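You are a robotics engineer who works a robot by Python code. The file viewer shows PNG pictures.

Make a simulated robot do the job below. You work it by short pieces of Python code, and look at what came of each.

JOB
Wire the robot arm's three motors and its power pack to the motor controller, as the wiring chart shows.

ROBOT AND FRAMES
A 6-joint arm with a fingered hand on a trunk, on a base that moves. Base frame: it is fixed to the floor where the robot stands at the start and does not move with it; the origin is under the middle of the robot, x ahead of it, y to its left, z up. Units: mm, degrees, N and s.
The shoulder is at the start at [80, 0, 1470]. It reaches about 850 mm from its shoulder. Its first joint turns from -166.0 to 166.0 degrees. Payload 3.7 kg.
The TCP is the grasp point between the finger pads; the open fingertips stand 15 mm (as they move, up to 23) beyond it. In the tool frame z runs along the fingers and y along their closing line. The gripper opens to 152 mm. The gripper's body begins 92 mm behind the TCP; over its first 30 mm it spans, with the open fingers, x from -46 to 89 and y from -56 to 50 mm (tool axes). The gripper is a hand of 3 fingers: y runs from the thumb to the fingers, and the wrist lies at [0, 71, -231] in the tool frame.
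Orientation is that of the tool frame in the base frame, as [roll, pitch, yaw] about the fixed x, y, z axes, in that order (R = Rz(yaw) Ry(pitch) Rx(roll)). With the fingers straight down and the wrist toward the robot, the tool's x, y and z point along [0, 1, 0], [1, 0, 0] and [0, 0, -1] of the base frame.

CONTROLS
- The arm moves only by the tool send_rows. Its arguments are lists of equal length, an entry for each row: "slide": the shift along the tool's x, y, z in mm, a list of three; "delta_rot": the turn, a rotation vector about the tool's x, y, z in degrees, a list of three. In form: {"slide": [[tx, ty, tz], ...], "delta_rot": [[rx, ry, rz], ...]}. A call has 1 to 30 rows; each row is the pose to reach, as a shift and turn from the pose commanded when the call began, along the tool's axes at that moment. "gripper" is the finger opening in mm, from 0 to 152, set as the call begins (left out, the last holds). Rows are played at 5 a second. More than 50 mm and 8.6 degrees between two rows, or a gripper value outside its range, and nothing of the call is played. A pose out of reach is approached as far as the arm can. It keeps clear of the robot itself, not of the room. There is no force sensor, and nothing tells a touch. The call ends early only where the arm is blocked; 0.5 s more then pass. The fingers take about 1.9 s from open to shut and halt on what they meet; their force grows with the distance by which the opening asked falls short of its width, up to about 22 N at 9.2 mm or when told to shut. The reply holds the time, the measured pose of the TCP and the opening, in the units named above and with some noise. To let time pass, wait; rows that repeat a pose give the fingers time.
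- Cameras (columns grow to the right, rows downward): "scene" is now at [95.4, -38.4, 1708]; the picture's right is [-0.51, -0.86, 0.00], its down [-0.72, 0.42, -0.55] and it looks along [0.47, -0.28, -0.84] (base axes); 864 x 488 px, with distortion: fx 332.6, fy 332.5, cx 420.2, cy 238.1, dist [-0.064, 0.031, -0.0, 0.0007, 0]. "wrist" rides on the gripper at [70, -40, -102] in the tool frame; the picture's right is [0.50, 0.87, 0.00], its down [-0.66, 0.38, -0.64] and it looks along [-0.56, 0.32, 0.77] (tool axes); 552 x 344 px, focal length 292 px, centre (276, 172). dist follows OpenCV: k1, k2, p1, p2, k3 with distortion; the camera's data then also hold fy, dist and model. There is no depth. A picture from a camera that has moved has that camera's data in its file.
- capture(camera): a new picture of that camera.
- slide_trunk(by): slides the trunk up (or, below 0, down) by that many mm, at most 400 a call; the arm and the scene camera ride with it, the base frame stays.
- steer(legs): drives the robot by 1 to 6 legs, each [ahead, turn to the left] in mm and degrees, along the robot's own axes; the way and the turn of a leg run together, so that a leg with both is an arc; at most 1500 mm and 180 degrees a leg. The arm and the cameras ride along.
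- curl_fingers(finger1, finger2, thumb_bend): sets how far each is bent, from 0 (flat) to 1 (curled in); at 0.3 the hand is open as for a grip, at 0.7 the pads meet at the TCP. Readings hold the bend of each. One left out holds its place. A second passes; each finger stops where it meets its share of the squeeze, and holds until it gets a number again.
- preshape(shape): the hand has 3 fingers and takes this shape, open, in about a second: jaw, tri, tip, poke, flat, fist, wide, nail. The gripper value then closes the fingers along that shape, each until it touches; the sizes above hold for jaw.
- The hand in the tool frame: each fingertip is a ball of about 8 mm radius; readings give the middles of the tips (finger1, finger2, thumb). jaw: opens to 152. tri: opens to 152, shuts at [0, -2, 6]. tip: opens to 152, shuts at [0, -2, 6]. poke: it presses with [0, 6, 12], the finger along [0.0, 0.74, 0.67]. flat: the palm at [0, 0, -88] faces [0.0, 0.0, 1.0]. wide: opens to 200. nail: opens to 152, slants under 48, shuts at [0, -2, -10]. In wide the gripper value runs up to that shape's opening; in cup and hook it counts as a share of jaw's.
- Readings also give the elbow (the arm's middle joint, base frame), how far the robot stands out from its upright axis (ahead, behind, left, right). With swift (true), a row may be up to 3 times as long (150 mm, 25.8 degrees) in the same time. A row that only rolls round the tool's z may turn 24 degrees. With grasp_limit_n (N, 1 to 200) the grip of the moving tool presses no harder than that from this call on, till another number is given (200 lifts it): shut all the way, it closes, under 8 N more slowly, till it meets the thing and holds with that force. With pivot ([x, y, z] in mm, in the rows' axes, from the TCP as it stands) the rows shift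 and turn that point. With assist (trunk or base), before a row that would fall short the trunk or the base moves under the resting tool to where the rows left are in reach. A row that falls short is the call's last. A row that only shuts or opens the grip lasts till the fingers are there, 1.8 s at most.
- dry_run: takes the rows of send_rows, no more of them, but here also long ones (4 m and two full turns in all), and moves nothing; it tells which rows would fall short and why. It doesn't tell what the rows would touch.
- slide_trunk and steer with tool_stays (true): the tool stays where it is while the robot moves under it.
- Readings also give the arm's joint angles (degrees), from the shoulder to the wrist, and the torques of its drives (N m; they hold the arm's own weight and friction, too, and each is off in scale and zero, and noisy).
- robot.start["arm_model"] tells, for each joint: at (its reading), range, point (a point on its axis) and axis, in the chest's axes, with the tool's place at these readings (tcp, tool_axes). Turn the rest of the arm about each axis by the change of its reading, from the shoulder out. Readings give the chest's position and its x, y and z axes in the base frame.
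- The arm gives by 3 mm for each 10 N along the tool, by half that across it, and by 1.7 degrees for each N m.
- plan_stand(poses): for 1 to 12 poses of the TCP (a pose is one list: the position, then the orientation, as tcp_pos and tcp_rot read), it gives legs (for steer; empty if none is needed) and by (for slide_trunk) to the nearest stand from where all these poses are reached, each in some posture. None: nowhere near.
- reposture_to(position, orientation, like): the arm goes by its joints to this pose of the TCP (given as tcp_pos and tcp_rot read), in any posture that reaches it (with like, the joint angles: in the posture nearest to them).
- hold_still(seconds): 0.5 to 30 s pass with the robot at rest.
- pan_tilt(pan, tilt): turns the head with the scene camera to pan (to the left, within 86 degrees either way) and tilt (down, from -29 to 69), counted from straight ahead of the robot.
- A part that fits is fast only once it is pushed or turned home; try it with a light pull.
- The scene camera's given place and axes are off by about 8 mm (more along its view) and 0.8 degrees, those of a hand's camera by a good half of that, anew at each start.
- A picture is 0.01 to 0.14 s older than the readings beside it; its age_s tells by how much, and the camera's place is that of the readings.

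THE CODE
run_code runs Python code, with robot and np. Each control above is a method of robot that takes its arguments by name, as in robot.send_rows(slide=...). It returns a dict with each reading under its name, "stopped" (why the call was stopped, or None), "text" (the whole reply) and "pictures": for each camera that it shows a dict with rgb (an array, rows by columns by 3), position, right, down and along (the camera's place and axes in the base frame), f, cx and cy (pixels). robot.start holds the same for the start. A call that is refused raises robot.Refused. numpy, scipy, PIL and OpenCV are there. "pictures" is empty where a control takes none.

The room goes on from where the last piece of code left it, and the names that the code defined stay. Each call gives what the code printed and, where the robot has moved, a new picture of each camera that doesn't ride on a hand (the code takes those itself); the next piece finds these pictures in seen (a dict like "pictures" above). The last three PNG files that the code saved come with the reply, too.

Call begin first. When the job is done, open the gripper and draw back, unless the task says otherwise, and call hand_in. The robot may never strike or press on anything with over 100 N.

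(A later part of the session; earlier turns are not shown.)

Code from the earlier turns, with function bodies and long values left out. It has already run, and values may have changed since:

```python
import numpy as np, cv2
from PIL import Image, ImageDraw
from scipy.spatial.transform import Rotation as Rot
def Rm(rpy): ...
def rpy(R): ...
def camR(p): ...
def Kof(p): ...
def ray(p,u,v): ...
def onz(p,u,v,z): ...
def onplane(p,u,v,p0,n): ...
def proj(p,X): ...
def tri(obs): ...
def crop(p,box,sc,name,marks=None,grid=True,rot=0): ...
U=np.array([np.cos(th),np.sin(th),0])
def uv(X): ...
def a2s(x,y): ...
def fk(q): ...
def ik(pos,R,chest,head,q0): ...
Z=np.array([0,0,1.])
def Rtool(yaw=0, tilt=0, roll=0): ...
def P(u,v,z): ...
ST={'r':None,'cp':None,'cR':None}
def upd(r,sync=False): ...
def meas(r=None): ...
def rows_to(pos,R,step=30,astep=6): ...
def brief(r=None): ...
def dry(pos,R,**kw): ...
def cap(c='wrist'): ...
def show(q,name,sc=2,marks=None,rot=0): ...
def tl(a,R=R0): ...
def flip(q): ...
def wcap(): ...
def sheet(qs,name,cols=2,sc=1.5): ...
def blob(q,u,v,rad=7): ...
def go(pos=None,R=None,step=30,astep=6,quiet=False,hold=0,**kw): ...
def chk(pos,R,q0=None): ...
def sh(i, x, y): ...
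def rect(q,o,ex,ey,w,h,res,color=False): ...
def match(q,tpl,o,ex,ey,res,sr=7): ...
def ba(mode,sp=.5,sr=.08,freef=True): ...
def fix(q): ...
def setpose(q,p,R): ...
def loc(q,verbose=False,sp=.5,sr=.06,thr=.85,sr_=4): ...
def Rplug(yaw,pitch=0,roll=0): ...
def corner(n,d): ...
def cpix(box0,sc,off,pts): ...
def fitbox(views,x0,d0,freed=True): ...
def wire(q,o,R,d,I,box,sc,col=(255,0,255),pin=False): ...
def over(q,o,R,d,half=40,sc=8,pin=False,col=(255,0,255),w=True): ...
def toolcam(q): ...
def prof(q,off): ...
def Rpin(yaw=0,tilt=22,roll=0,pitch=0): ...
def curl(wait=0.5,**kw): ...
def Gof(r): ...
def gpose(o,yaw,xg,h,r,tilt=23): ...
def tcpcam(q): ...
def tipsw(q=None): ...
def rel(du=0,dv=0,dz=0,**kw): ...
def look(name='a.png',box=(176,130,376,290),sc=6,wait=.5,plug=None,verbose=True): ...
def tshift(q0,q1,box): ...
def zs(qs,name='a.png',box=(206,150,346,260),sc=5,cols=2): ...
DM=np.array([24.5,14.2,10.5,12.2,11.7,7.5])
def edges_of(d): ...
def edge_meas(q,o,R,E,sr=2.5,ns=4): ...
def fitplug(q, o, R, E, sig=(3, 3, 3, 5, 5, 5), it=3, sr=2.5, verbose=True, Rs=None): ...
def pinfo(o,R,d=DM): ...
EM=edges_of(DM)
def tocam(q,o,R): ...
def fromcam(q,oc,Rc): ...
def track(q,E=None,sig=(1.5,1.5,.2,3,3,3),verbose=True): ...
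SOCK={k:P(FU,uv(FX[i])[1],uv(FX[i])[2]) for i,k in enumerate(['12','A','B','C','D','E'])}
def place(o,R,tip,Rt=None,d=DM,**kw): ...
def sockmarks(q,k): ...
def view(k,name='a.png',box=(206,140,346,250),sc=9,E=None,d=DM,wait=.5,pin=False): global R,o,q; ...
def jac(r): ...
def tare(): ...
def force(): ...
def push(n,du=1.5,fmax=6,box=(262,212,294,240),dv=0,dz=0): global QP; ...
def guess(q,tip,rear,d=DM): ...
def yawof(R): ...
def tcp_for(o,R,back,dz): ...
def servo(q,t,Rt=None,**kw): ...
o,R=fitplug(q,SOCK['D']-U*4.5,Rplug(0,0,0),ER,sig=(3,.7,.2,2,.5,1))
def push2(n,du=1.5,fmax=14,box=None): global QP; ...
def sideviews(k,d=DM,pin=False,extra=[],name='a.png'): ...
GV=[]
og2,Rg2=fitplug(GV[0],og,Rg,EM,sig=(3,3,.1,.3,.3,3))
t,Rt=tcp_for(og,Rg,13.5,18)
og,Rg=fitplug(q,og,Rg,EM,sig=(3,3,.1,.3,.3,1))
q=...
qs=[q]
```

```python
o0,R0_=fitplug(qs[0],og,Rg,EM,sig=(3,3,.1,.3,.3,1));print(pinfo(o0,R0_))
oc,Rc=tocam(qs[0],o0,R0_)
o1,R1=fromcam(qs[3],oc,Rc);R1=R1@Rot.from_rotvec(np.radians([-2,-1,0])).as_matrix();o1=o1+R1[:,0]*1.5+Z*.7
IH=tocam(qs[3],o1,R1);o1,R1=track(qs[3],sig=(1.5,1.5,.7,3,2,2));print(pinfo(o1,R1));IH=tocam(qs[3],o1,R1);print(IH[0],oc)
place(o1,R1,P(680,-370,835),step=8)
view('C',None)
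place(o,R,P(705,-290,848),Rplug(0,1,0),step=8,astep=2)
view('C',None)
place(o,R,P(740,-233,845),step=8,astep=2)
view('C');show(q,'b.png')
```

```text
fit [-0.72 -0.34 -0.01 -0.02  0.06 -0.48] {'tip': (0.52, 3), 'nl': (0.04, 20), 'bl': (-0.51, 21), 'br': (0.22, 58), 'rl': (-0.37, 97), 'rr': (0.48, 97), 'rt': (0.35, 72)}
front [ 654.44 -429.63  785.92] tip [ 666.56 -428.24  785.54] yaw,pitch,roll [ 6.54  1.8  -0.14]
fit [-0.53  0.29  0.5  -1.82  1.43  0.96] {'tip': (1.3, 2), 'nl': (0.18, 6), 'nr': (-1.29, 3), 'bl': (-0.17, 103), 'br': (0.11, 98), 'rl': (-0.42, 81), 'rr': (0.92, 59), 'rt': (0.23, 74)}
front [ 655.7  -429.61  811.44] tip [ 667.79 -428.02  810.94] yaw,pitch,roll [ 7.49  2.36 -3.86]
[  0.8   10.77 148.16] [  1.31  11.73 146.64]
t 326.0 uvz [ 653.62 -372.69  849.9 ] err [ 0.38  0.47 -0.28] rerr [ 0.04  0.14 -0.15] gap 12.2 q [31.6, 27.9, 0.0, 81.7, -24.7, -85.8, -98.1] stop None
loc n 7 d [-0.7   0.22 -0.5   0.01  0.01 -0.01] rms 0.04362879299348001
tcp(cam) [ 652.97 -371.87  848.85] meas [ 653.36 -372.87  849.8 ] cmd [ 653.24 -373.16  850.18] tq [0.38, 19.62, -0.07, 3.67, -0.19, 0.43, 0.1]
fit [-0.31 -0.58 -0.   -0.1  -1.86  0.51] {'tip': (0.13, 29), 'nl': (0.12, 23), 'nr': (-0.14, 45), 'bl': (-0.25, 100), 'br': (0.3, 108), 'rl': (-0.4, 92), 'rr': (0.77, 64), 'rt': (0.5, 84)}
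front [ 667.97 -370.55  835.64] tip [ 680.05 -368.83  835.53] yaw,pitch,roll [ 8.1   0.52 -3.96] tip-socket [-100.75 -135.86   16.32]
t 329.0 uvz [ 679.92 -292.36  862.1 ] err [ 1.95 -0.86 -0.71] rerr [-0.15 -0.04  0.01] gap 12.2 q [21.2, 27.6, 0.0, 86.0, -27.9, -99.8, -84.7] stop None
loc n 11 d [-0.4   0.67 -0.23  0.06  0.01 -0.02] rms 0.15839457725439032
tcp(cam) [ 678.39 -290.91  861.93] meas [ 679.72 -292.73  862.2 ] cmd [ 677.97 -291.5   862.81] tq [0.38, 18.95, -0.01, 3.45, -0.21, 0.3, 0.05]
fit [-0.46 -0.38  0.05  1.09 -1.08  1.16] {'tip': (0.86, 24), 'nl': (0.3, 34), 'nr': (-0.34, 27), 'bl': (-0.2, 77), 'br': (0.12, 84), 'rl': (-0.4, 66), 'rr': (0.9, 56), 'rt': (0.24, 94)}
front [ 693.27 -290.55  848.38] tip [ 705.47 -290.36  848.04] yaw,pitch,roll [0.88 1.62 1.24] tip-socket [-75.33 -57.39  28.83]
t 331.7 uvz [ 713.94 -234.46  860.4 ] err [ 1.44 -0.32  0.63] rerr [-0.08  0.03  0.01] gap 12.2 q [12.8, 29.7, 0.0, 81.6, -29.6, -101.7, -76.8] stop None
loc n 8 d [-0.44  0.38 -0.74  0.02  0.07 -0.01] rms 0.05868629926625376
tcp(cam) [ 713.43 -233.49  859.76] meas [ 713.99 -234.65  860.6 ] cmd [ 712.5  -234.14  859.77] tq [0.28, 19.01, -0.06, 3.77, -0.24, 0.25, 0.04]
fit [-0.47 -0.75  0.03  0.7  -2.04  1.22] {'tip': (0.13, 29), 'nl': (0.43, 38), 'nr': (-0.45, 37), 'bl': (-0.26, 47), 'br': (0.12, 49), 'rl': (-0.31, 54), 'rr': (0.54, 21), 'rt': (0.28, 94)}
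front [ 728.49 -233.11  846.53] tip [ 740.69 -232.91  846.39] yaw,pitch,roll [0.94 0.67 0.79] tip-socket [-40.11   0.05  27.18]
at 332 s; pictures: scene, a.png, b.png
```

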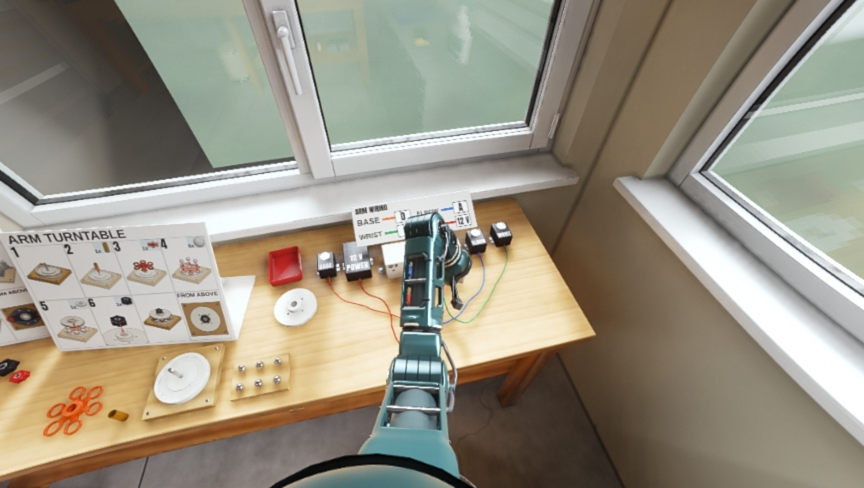

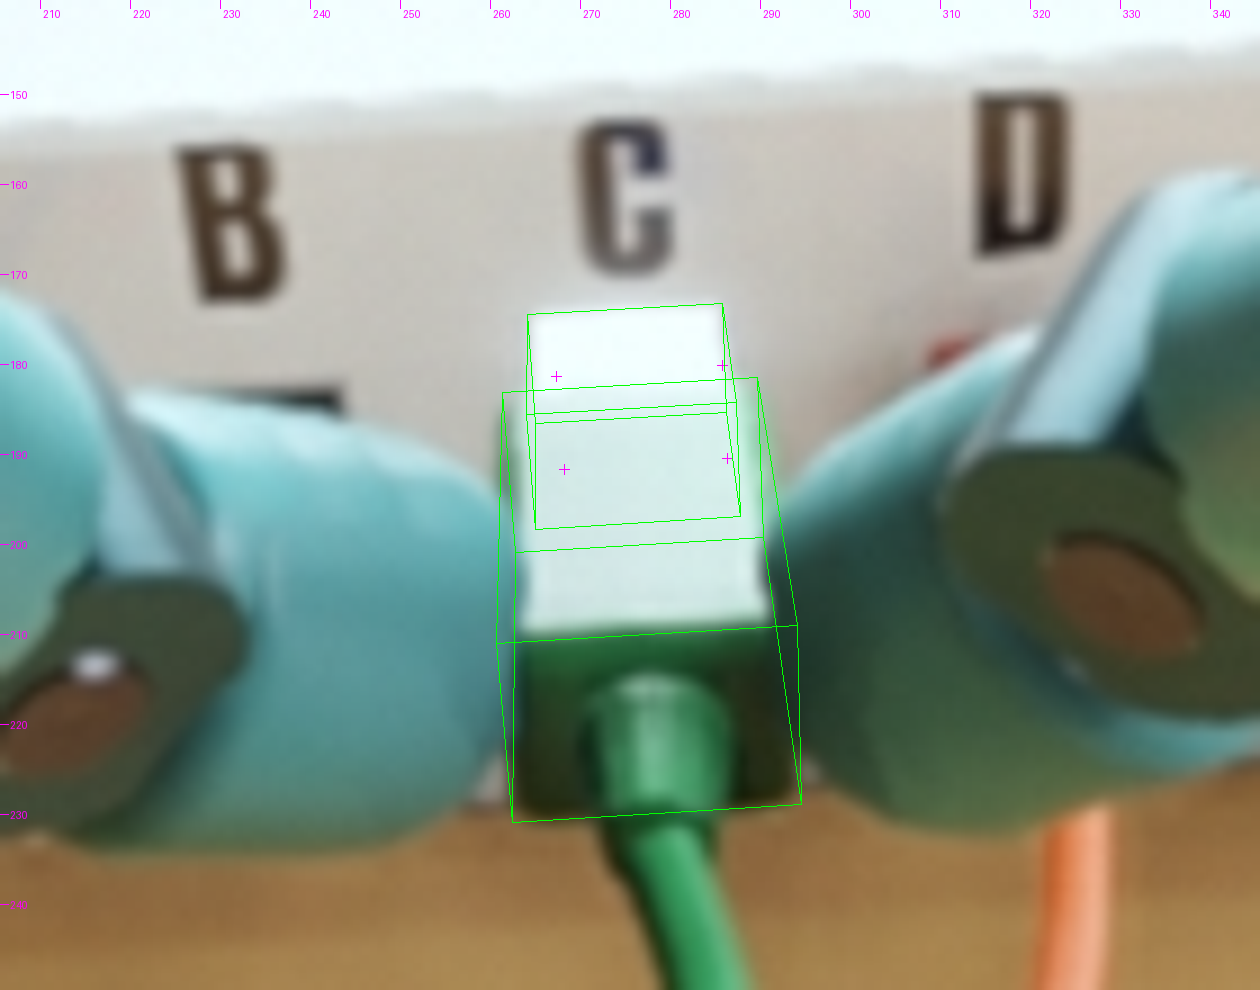

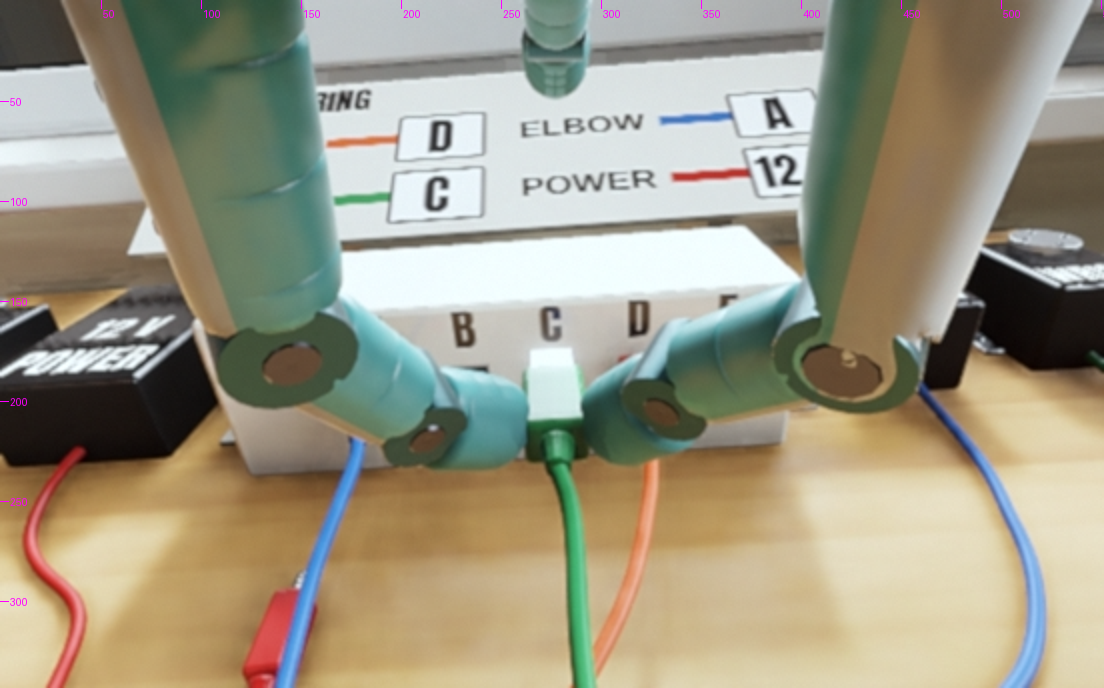

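```python
IH=tocam(q,o,R)
place(o,R,SOCK['C']-U*12+Z*12,Rplug(0,.8,0),step=6,astep=2)
view('C',None);tare()
place(o,R,SOCK['C']-U*10,step=3)
view('C',None);print(force())
place(o,R,SOCK['C']-U*2.8,step=3)
view('C');print(force());show(q,'b.png')
```

```text
t 333.6 uvz [ 742.02 -233.71  844.  ] err [ 1.39 -0.16 -0.66] rerr [-0.24 -0.18  0.04] gap 12.2 q [11.3, 33.9, 0.0, 70.4, -30.4, -96.2, -71.2] stop None
loc n 6 d [-0.47  0.13 -0.42  0.01  0.06 -0.02] rms 0.03581005361830645
tcp(cam) [ 740.95 -232.96  843.56] meas [ 742.24 -233.75  844.1 ] cmd [ 740.63 -233.55  844.66] tq [0.34, 20.84, -0.09, 3.77, -0.23, 0.25, 0.05]
fit [ 0.04  0.65  0.1  -0.39  1.83 -0.14] {'tip': (0.36, 59), 'nl': (0.46, 60), 'nr': (-0.43, 57), 'bl': (-0.02, 41), 'br': (0.07, 43), 'rl': (-0.34, 55), 'rr': (1.08, 29), 'rt': (0.08, 86)}
front [ 755.78 -233.13  829.76] tip [ 767.97 -233.18  829.26] yaw,pitch,roll [-0.22  2.38 -0.64] tip-socket [-12.83  -0.21  10.05]
t 335.4 uvz [ 743.78 -234.01  834.5 ] err [ 0.33 -0.67 -0.11] rerr [-0.26 -0.32 -0.03] gap 12.2 q [11.1, 34.3, 0.0, 67.7, -30.3, -94.3, -69.9] stop None
loc n 7 d [ 0.12  0.28 -0.09 -0.02  0.13 -0.02] rms 0.4364500337560093
tcp(cam) [ 743.46 -232.58  834.44] meas [ 743.81 -234.11  834.3 ] cmd [ 743.45 -233.34  834.61] tq [0.23, 20.7, -0.02, 3.84, -0.28, 0.19, 0.03]
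fit [-0.22 -0.01 -0.01  0.62 -0.11  0.61] {'tip': (0.08, 76), 'nl': (0.51, 31), 'nr': (-0.02, 81), 'bl': (-0.29, 39), 'br': (0.17, 42), 'rl': (-0.35, 39), 'rr': (1.15, 18), 'rt': (0.38, 87)}
front [ 758.55 -232.49  821.24] tip [ 770.74 -232.39  821.14] yaw,pitch,roll [0.51 0.5  0.4 ] tip-socket [-10.06   0.58   1.93]
[-0.34 -0.03  0.08]
t 336.7 uvz [ 753.08 -235.07  833.3 ] err [ 2.38 -1.15  0.62] rerr [-0.26 -0.32 -0.03] gap 12.2 q [10.9, 36.0, 0.0, 64.1, -30.3, -92.7, -68.8] stop None
loc n 8 d [-0.21  0.51  0.66 -0.05  0.07  0.04] rms 0.058490451127963194
tcp(cam) [ 752.09 -232.84  832.67] meas [ 752.81 -234.84  833.2 ] cmd [ 750.71 -233.92  832.68] tq [0.22, 20.46, -0.03, 3.64, -0.27, 0.19, 0.08]
fit [-0.41 -0.68 -0.07  1.34 -2.09  1.04] {'tip': (0.16, 65), 'nl': (-0.29, 37), 'nr': (0.3, 91), 'bl': (-0.4, 30), 'br': (0.22, 31), 'rl': (-0.31, 44), 'rr': (0.89, 24), 'rt': (0.75, 86)}
front [ 767.47 -232.55  820.09] tip [ 779.66 -232.35  820.42] yaw,pitch,roll [ 0.96 -1.53  1.09] tip-socket [-1.14  0.62  1.21]
[ 0.03 -0.28 -1.14]
at 337 s; pictures: scene, a.png, b.png
```

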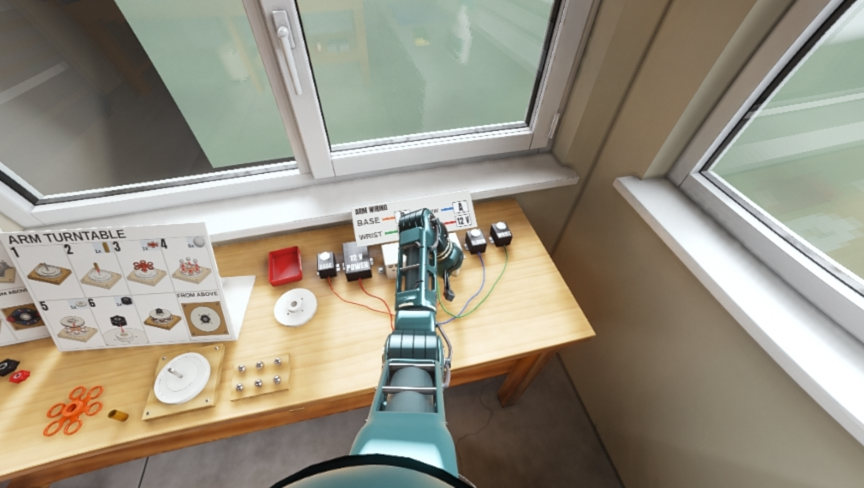

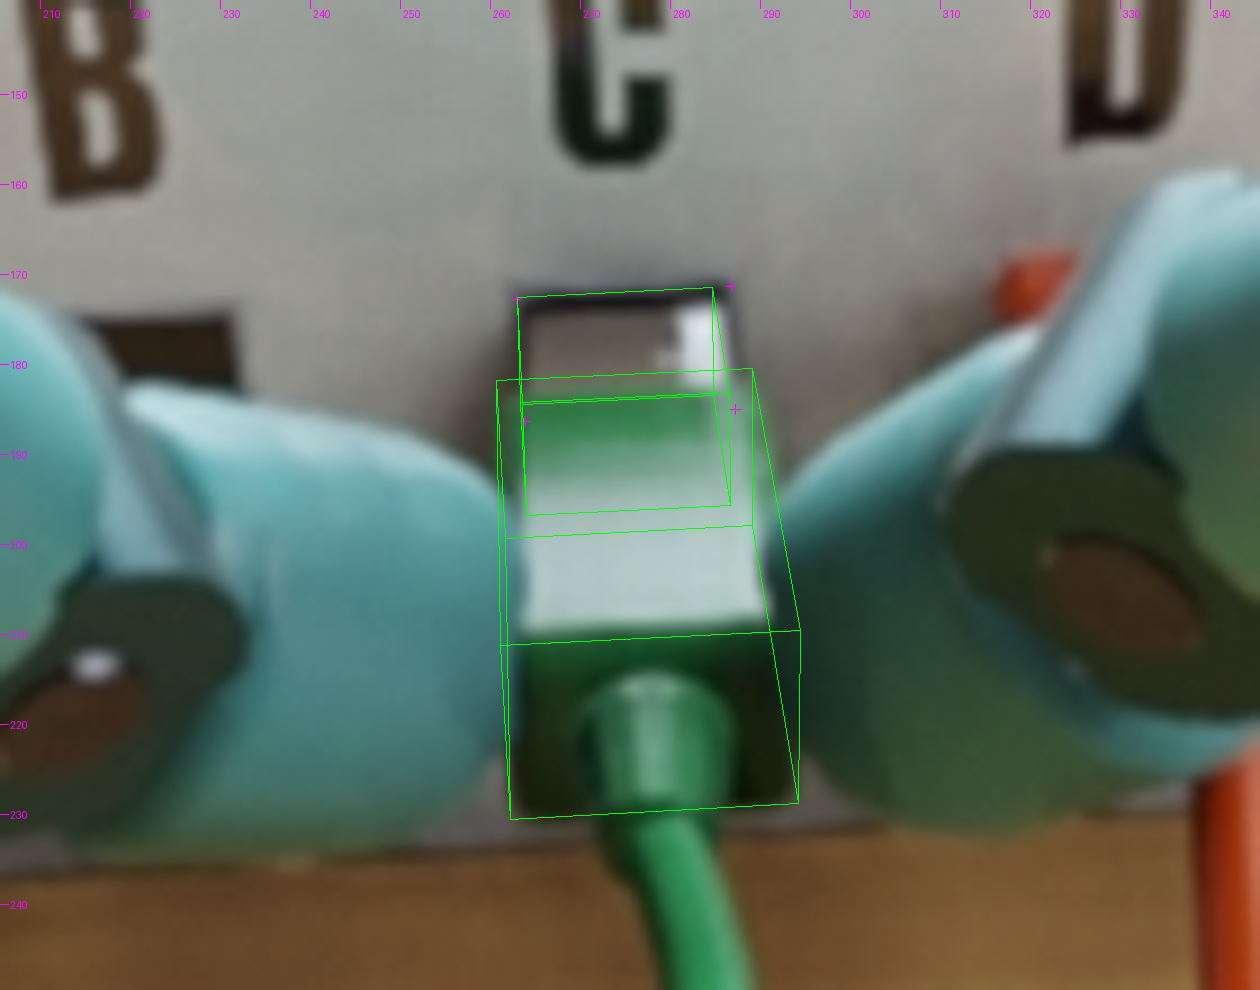

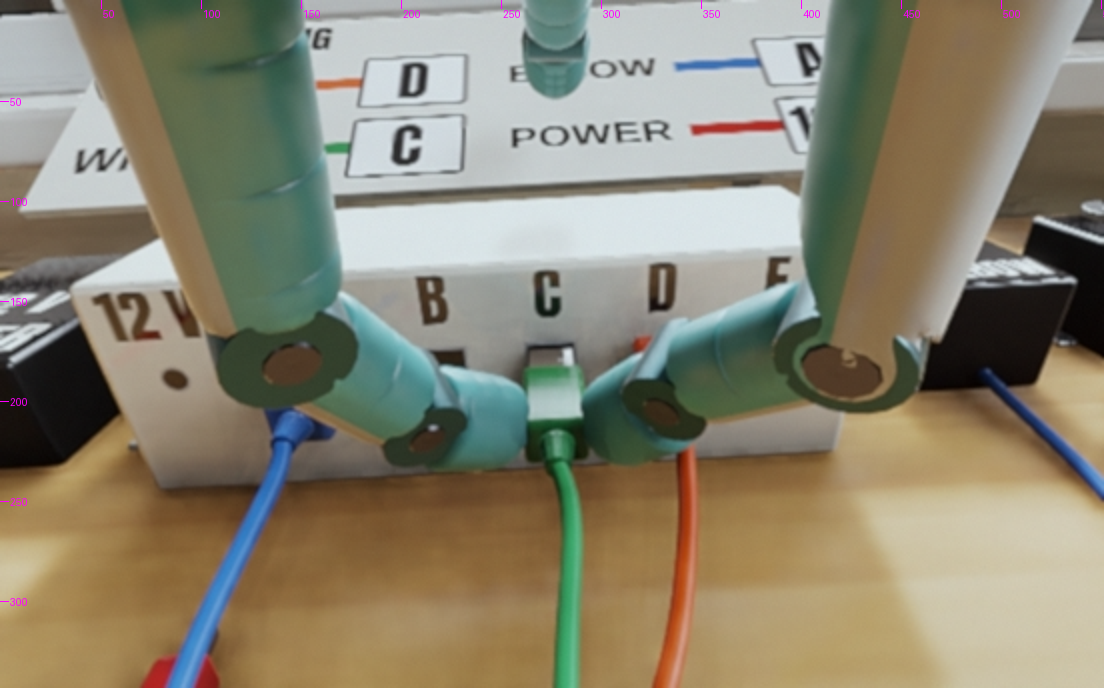

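```python
tare()
push(7,fmax=6,box=(262,203,294,232))
zs(QP[1:],cols=3,sc=4)
```

```text
cmd [ 752.21 -233.92  832.68] front [ 767.95 -233.26  819.44] F [0.41 0.03 0.67] slip (array([0.08, 0.21], dtype=float32), 0.99) nf 8
cmd [ 753.71 -233.92  832.68] front [ 768.98 -232.92  818.49] F [1.49 0.11 1.18] slip (array([0.08, 0.56], dtype=float32), 0.97) nf 8
cmd [ 755.21 -233.92  832.68] front [ 769.81 -233.68  818.72] F [ 2.68 -0.39  1.08] slip (array([0.1 , 0.67], dtype=float32), 0.98) nf 8
cmd [ 756.71 -233.92  832.68] front [ 770.47 -233.49  818.77] F [ 3.97 -0.57  1.17] slip (array([0.09, 0.82], dtype=float32), 0.98) nf 8
cmd [ 758.21 -233.92  832.68] front [ 772.43 -233.08  819.03] F [ 4.02 -1.15  0.67] slip (array([0.6 , 1.55], dtype=float32), 0.96) nf 8
cmd [ 759.71 -233.92  832.68] front [ 772.79 -232.86  818.65] F [ 6.33 -1.84  0.32] slip (array([1.2 , 1.54], dtype=float32), 0.97) nf 8
at 343 s; pictures: scene, a.png
```

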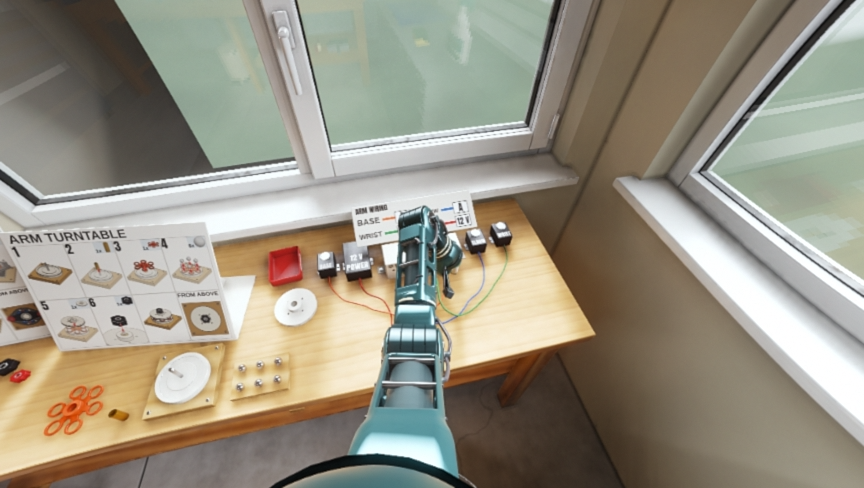

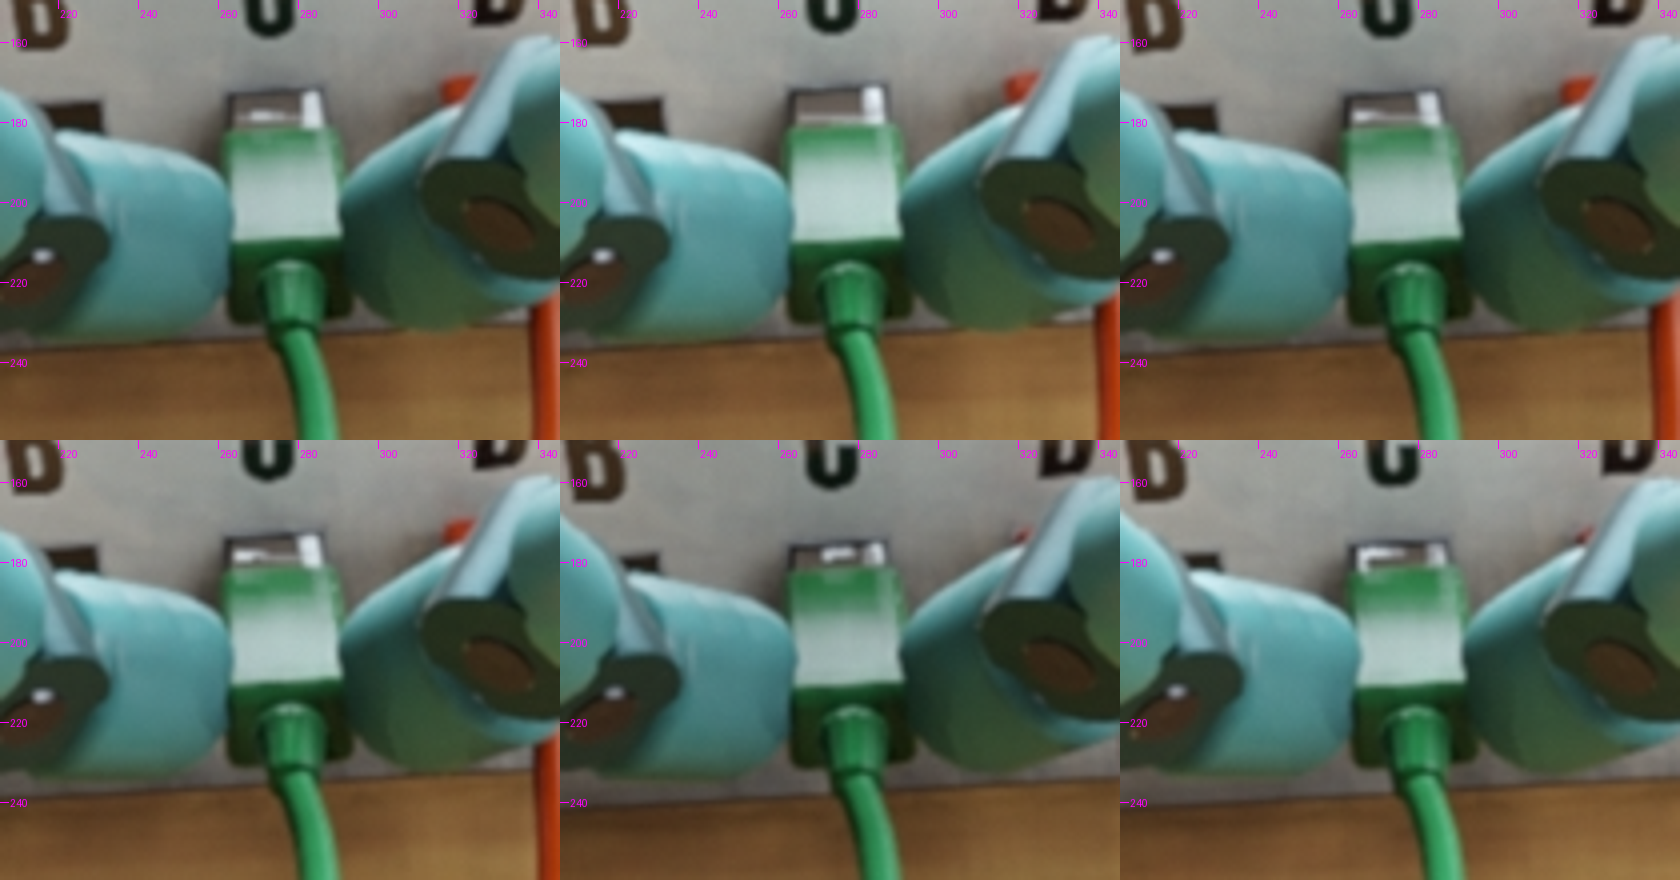

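```python
push(5,du=-1.1,fmax=8,box=(262,203,294,232))
zs(QP[1:],cols=3,sc=4)
```

```text
cmd [ 758.61 -233.92  832.68] front [ 772.94 -232.7   818.93] F [ 4.98 -1.38 -0.24] slip (array([ 0.07, -0.14], dtype=float32), 1.0) nf 8
cmd [ 757.51 -233.92  832.68] front [ 772.79 -232.55  818.81] F [ 3.37 -0.85 -0.24] slip (array([ 0.21, -0.39], dtype=float32), 0.99) nf 8
cmd [ 756.41 -233.92  832.68] front [ 772.44 -232.35  818.7 ] F [ 0.89 -0.56 -1.02] slip (array([ 0.33, -1.01], dtype=float32), 0.99) nf 8
cmd [ 755.31 -233.92  832.68] front [ 772.21 -232.72  818.98] F [-0.2  -1.28 -0.57] slip (array([ 0.22, -1.03], dtype=float32), 1.0) nf 8
cmd [ 754.21 -233.92  832.68] front [ 771.99 -232.92  818.66] F [-1.76 -1.34 -1.53] slip (array([ 0.24, -1.34], dtype=float32), 0.99) nf 8
at 348 s; pictures: scene, a.png
```

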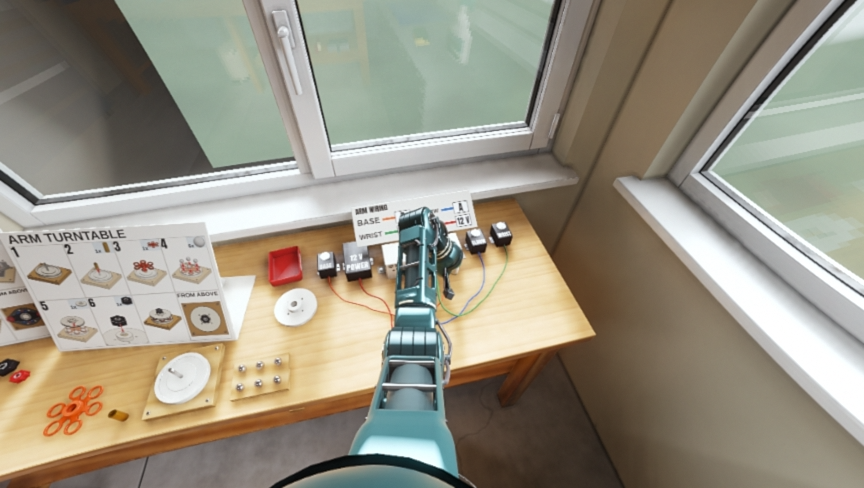

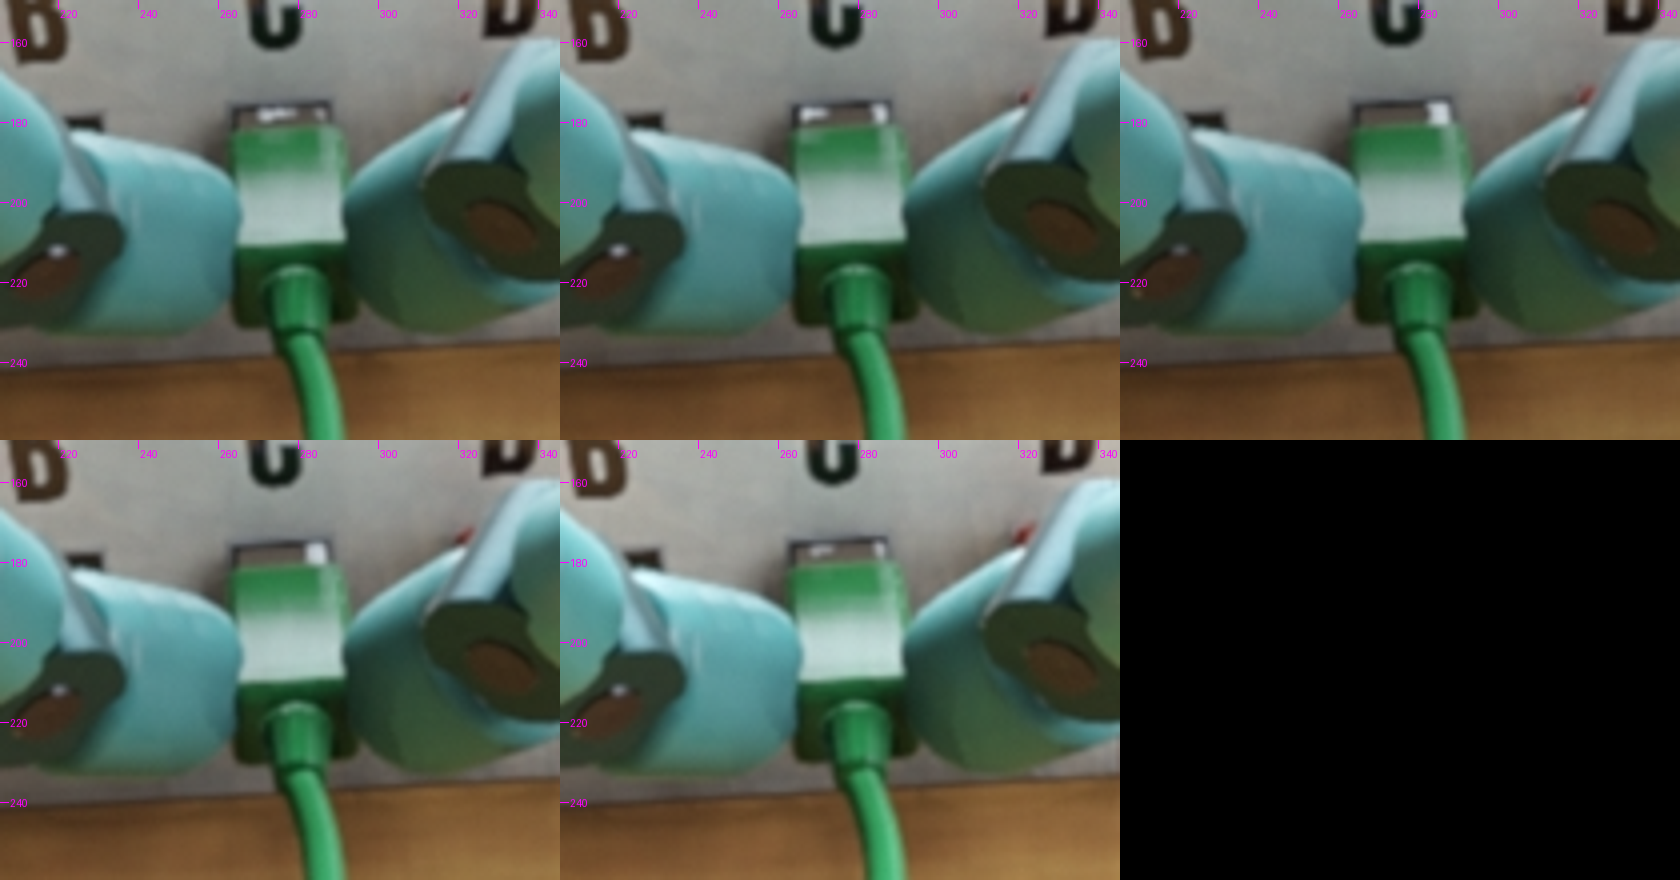

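```python
rel(3,.3,.3,quiet=True)
push(3,du=1.3,fmax=7,box=(262,203,294,232))
Qs=QP[1:]
for i in range(6):
    if force()[0]<1.6: break
    rel(-1.1,quiet=True);look(None,verbose=False);print(force())
curl(finger1=.64,thumb_bend=.64);Qs.append(look(None));print(force())
zs(Qs,cols=2,sc=5)
```

```text
cmd [ 758.51 -233.62  832.98] front [ 772.57 -232.66  818.8 ] F [ 3.57 -1.33  1.31] slip (array([0.06, 0.56], dtype=float32), 0.99) nf 8
cmd [ 759.81 -233.62  832.98] front [ 772.85 -232.71  818.96] F [ 5.47 -1.78  0.83] slip (array([0.02, 0.72], dtype=float32), 0.99) nf 8
cmd [ 761.11 -233.62  832.98] front [ 773.44 -232.39  819.18] F [ 6.71 -1.43  0.71] slip (array([0.07, 0.9 ], dtype=float32), 0.99) nf 8
[ 4.52 -1.33  0.4 ]
[ 4.39 -1.28  0.77]
[ 2.3  -0.98  0.71]
[ 0.52 -0.45  0.89]
bend [0.66, 0.0, 0.6] tips [[13.4, 7.8, 7.5], [-98.7, 56.9, -13.1], [0.6, -23.2, 3.9]] gap 18.7
loc n 8 d [-0.42 -0.06 -0.15 -0.02  0.05 -0.05] rms 0.05592395578145726
tcp(cam) [ 755.94 -232.95  832.43] meas [ 756.78 -234.16  833.  ] cmd [ 756.71 -233.62  832.98] tq [0.4, 23.25, -0.17, 4.26, -0.32, 1.03, 0.37]
[ 3.57 -1.17  0.39]
at 357 s; pictures: scene, a.png
```

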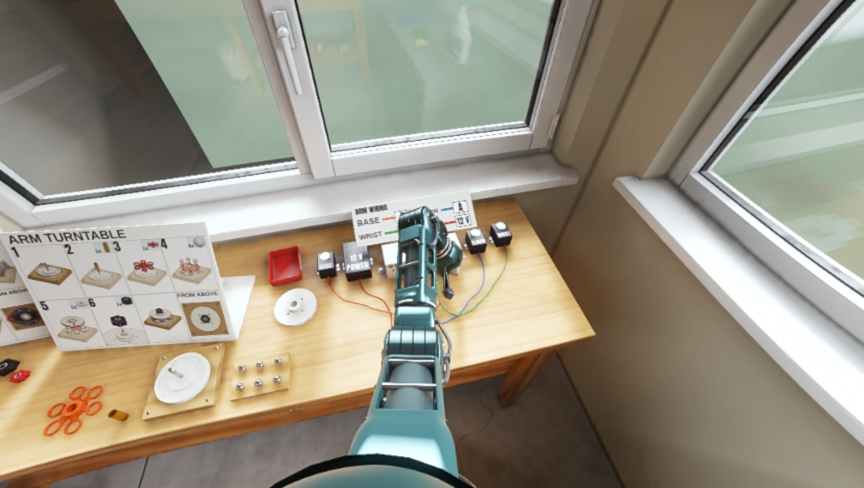

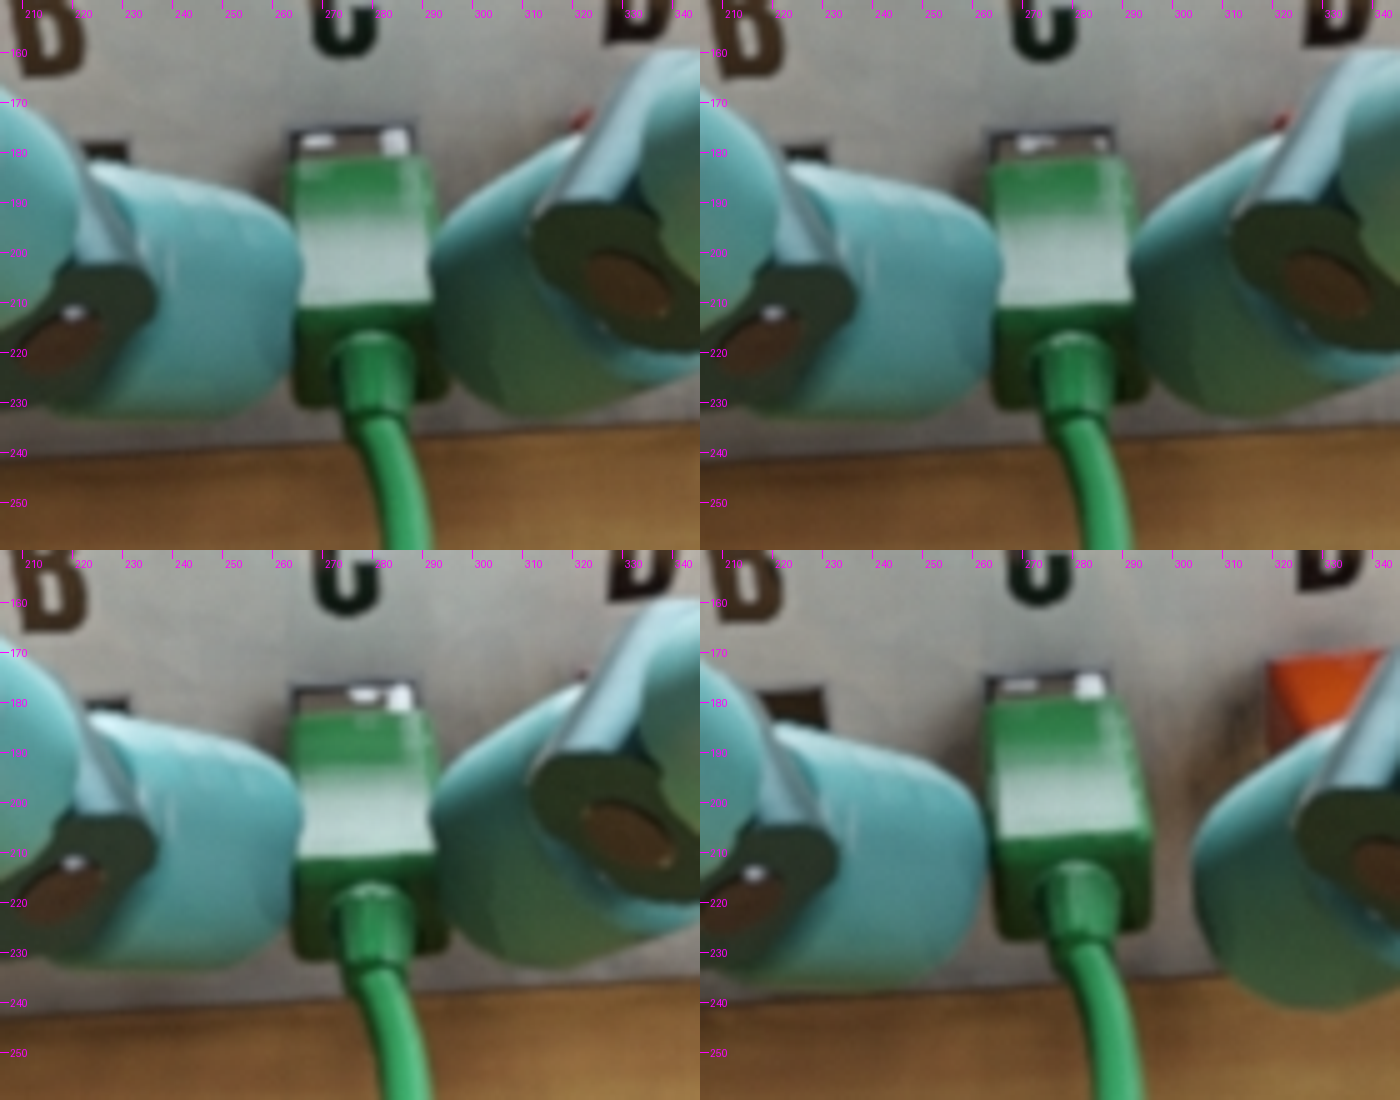

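```python
Qs=[look(None,wait=1)];print(ST['r']['fingertips'],force())
if ST['r']['fingertips'][0][0]<16: curl(finger1=.61)
Qs.append(look(None));print(ST['r']['fingertips'],force())
rel(-4,1,0,quiet=True);Qs.append(look(None));print(ST['r']['fingertips'],force())
rel(-9,0,0,step=3,quiet=True);Qs.append(look(None));print(ST['r']['fingertips'],force())
zs(Qs,cols=2,sc=5,box=(206,140,346,250))
```

```text
loc n 8 d [-0.5  -0.09 -0.28 -0.02  0.01 -0.04] rms 0.05213978347351548
tcp(cam) [ 755.97 -232.86  832.18] meas [ 756.85 -234.04  832.8 ] cmd [ 756.71 -233.62  832.98] tq [0.23, 23.8, 0.0, 4.29, -0.31, 1.01, 0.34]
[[15.7, 8.6, 7.7], [-98.7, 56.9, -13.1], [0.3, -21.9, 8.4]] [ 3.27 -0.86  1.3 ]
bend [0.61, 0.0, 0.64] tips [[21.8, 12.7, 6.7], [-98.7, 56.9, -13.1], [0.3, -21.9, 8.4]] gap 26.5
loc n 7 d [-0.65  0.01 -0.25 -0.04  0.02 -0.06] rms 0.1155671064604622
tcp(cam) [ 755.8  -232.86  832.17] meas [ 756.85 -234.04  832.7 ] cmd [ 756.71 -233.62  832.98] tq [0.25, 23.72, -0.02, 4.37, -0.33, 0.98, 0.33]
[[21.8, 12.7, 6.7], [-98.7, 56.9, -13.1], [0.3, -21.9, 8.4]] [ 3.08 -0.86  1.47]
loc n 7 d [-0.58  0.63  0.41 -0.03  0.07 -0.02] rms 0.12888967746337865
tcp(cam) [ 754.22 -232.51  833.09] meas [ 755.46 -233.93  832.8 ] cmd [ 752.71 -232.62  832.98] tq [0.17, 20.42, -0.01, 3.67, -0.28, 0.19, 0.07]
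[[21.8, 12.7, 6.7], [-98.7, 56.9, -13.1], [0.3, -21.9, 8.4]] [-0.   -0.03 -0.1 ]
loc n 9 d [-1.02 -0.13 -0.1   0.01  0.08 -0.01] rms 0.10335230489244142
tcp(cam) [ 745.15 -231.86  832.18] meas [ 746.04 -232.49  832.8 ] cmd [ 743.71 -232.62  832.98] tq [0.12, 20.99, -0.11, 3.66, -0.29, 0.21, 0.07]
[[21.8, 12.7, 6.7], [-98.7, 56.9, -13.1], [0.3, -21.9, 8.4]] [-0.2   0.18  1.16]
at 362 s; pictures: scene, a.png
```

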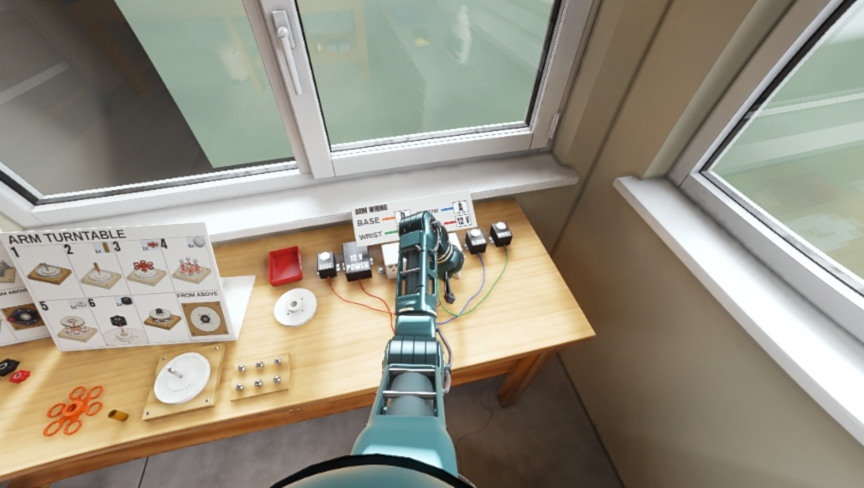

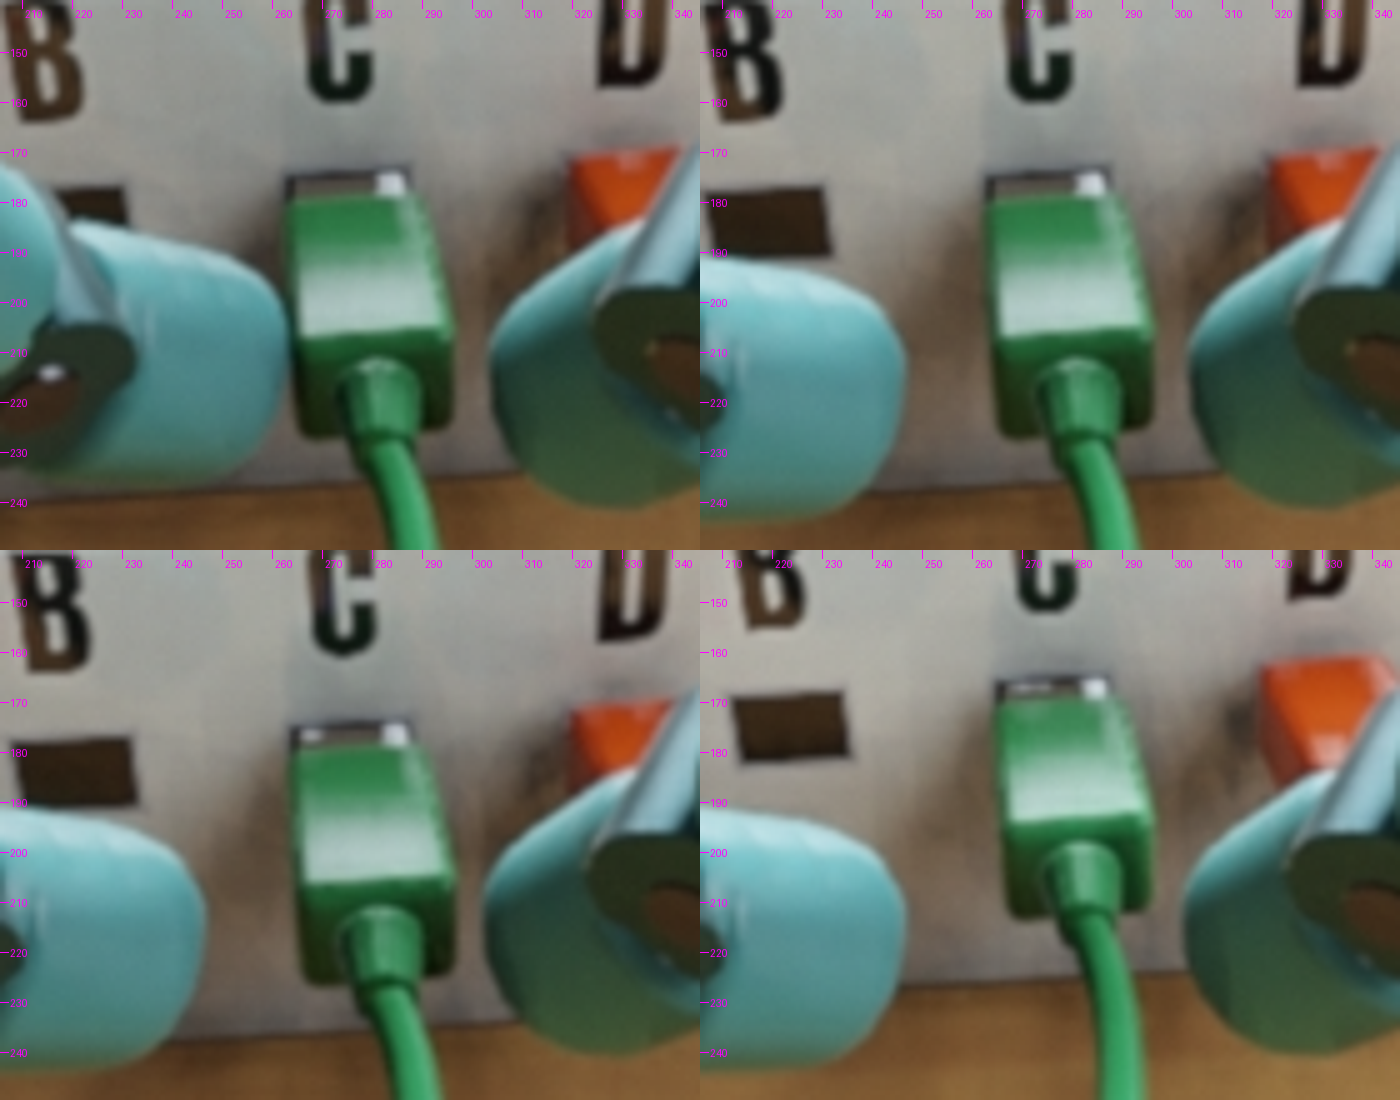

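```python
q=look(None)
servo(q,P(739.5,uv(SOCK['C'])[1]-.3,828.6),Rpin(0,23),step=3,astep=1.5)
Qs=[look(None)];tare()
curl(finger1=.695,thumb_bend=.69,wait=1.5);Qs.append(look(None));print(force())
push2(7,fmax=9)
zs(Qs+QP[1:],cols=3,sc=4,box=(206,135,346,245))
```

```text
loc n 9 d [-1.08 -0.08 -0.08  0.01  0.08 -0.01] rms 0.09697102744570424
tcp(cam) [ 745.2  -231.85  832.26] meas [ 746.16 -232.56  832.9 ] cmd [ 743.71 -232.62  832.98] tq [0.17, 20.44, 0.12, 3.64, -0.27, 0.2, 0.07]
t 363.5 uvz [ 739.64 -233.8   829.1 ] err [ 1.63  0.24 -0.23] rerr [ 0.2   0.01 -0.24] gap 25.7 q [10.4, 32.4, 0.0, 69.2, -32.5, -92.5, -70.3] stop None
loc n 9 d [ 0.52 -0.32 -0.07 -0.03 -0.02 -0.01] rms 0.11287243637375247
tcp(cam) [ 739.68 -232.9   828.55] meas [ 739.55 -233.83  828.8 ] cmd [ 738.01 -234.03  829.33] tq [0.35, 20.21, -0.03, 3.55, -0.31, 0.22, 0.09]
bend [0.69, 0.0, 0.69] tips [[7.4, 5.3, 5.4], [-98.7, 56.9, -13.1], [0.2, -10.2, 5.5]] gap 2.6
loc n 7 d [ 0.47 -0.29  0.14 -0.06  0.01 -0.02] rms 0.10097890433233939
tcp(cam) [ 739.25 -232.95  828.92] meas [ 739.23 -233.82  829.  ] cmd [ 738.01 -234.03  829.33] tq [0.0, 20.76, -0.03, 3.88, -0.25, 0.46, 0.17]
[1.04 0.09 0.28]
cmd [ 739.51 -234.03  829.33] tcp [ 739.48 -233.2   828.98] F [ 2.28 -0.17  0.71] tips [7.4, 5.3, 5.4] [0.2, -10.2, 5.5]
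cmd [ 741.01 -234.03  829.33] tcp [ 739.97 -232.66  828.07] F [ 4.32 -0.03  0.82] tips [8.8, 5.0, 6.6] [0.2, -10.2, 5.5]
cmd [ 742.51 -234.03  829.33] tcp [ 740.56 -232.53  827.98] F [ 5.31 -0.13  0.57] tips [8.8, 5.0, 6.6] [0.2, -10.2, 5.5]
cmd [ 744.01 -234.03  829.33] tcp [ 743.81 -232.58  828.52] F [ 3.05 -0.12 -1.12] tips [10.2, 5.8, 6.8] [-0.1, -10.8, 7.2]
cmd [ 745.51 -234.03  829.33] tcp [ 743.92 -232.29  828.65] F [ 4.31  0.04 -0.04] tips [9.9, 4.9, 7.1] [-0.1, -10.8, 7.2]
cmd [ 747.01 -234.03  829.33] tcp [ 744.6  -232.1   828.62] F [ 6.24 -0.04  1.17] tips [8.3, 5.2, 6.2] [-0.1, -11.0, 5.5]
cmd [ 748.51 -234.03  829.33] tcp [ 745.49 -232.34  828.55] F [ 8.09 -0.35  0.94] tips [10.5, 5.7, 6.3] [-0.1, -11.0, 5.5]
at 374 s; pictures: scene, a.png
```

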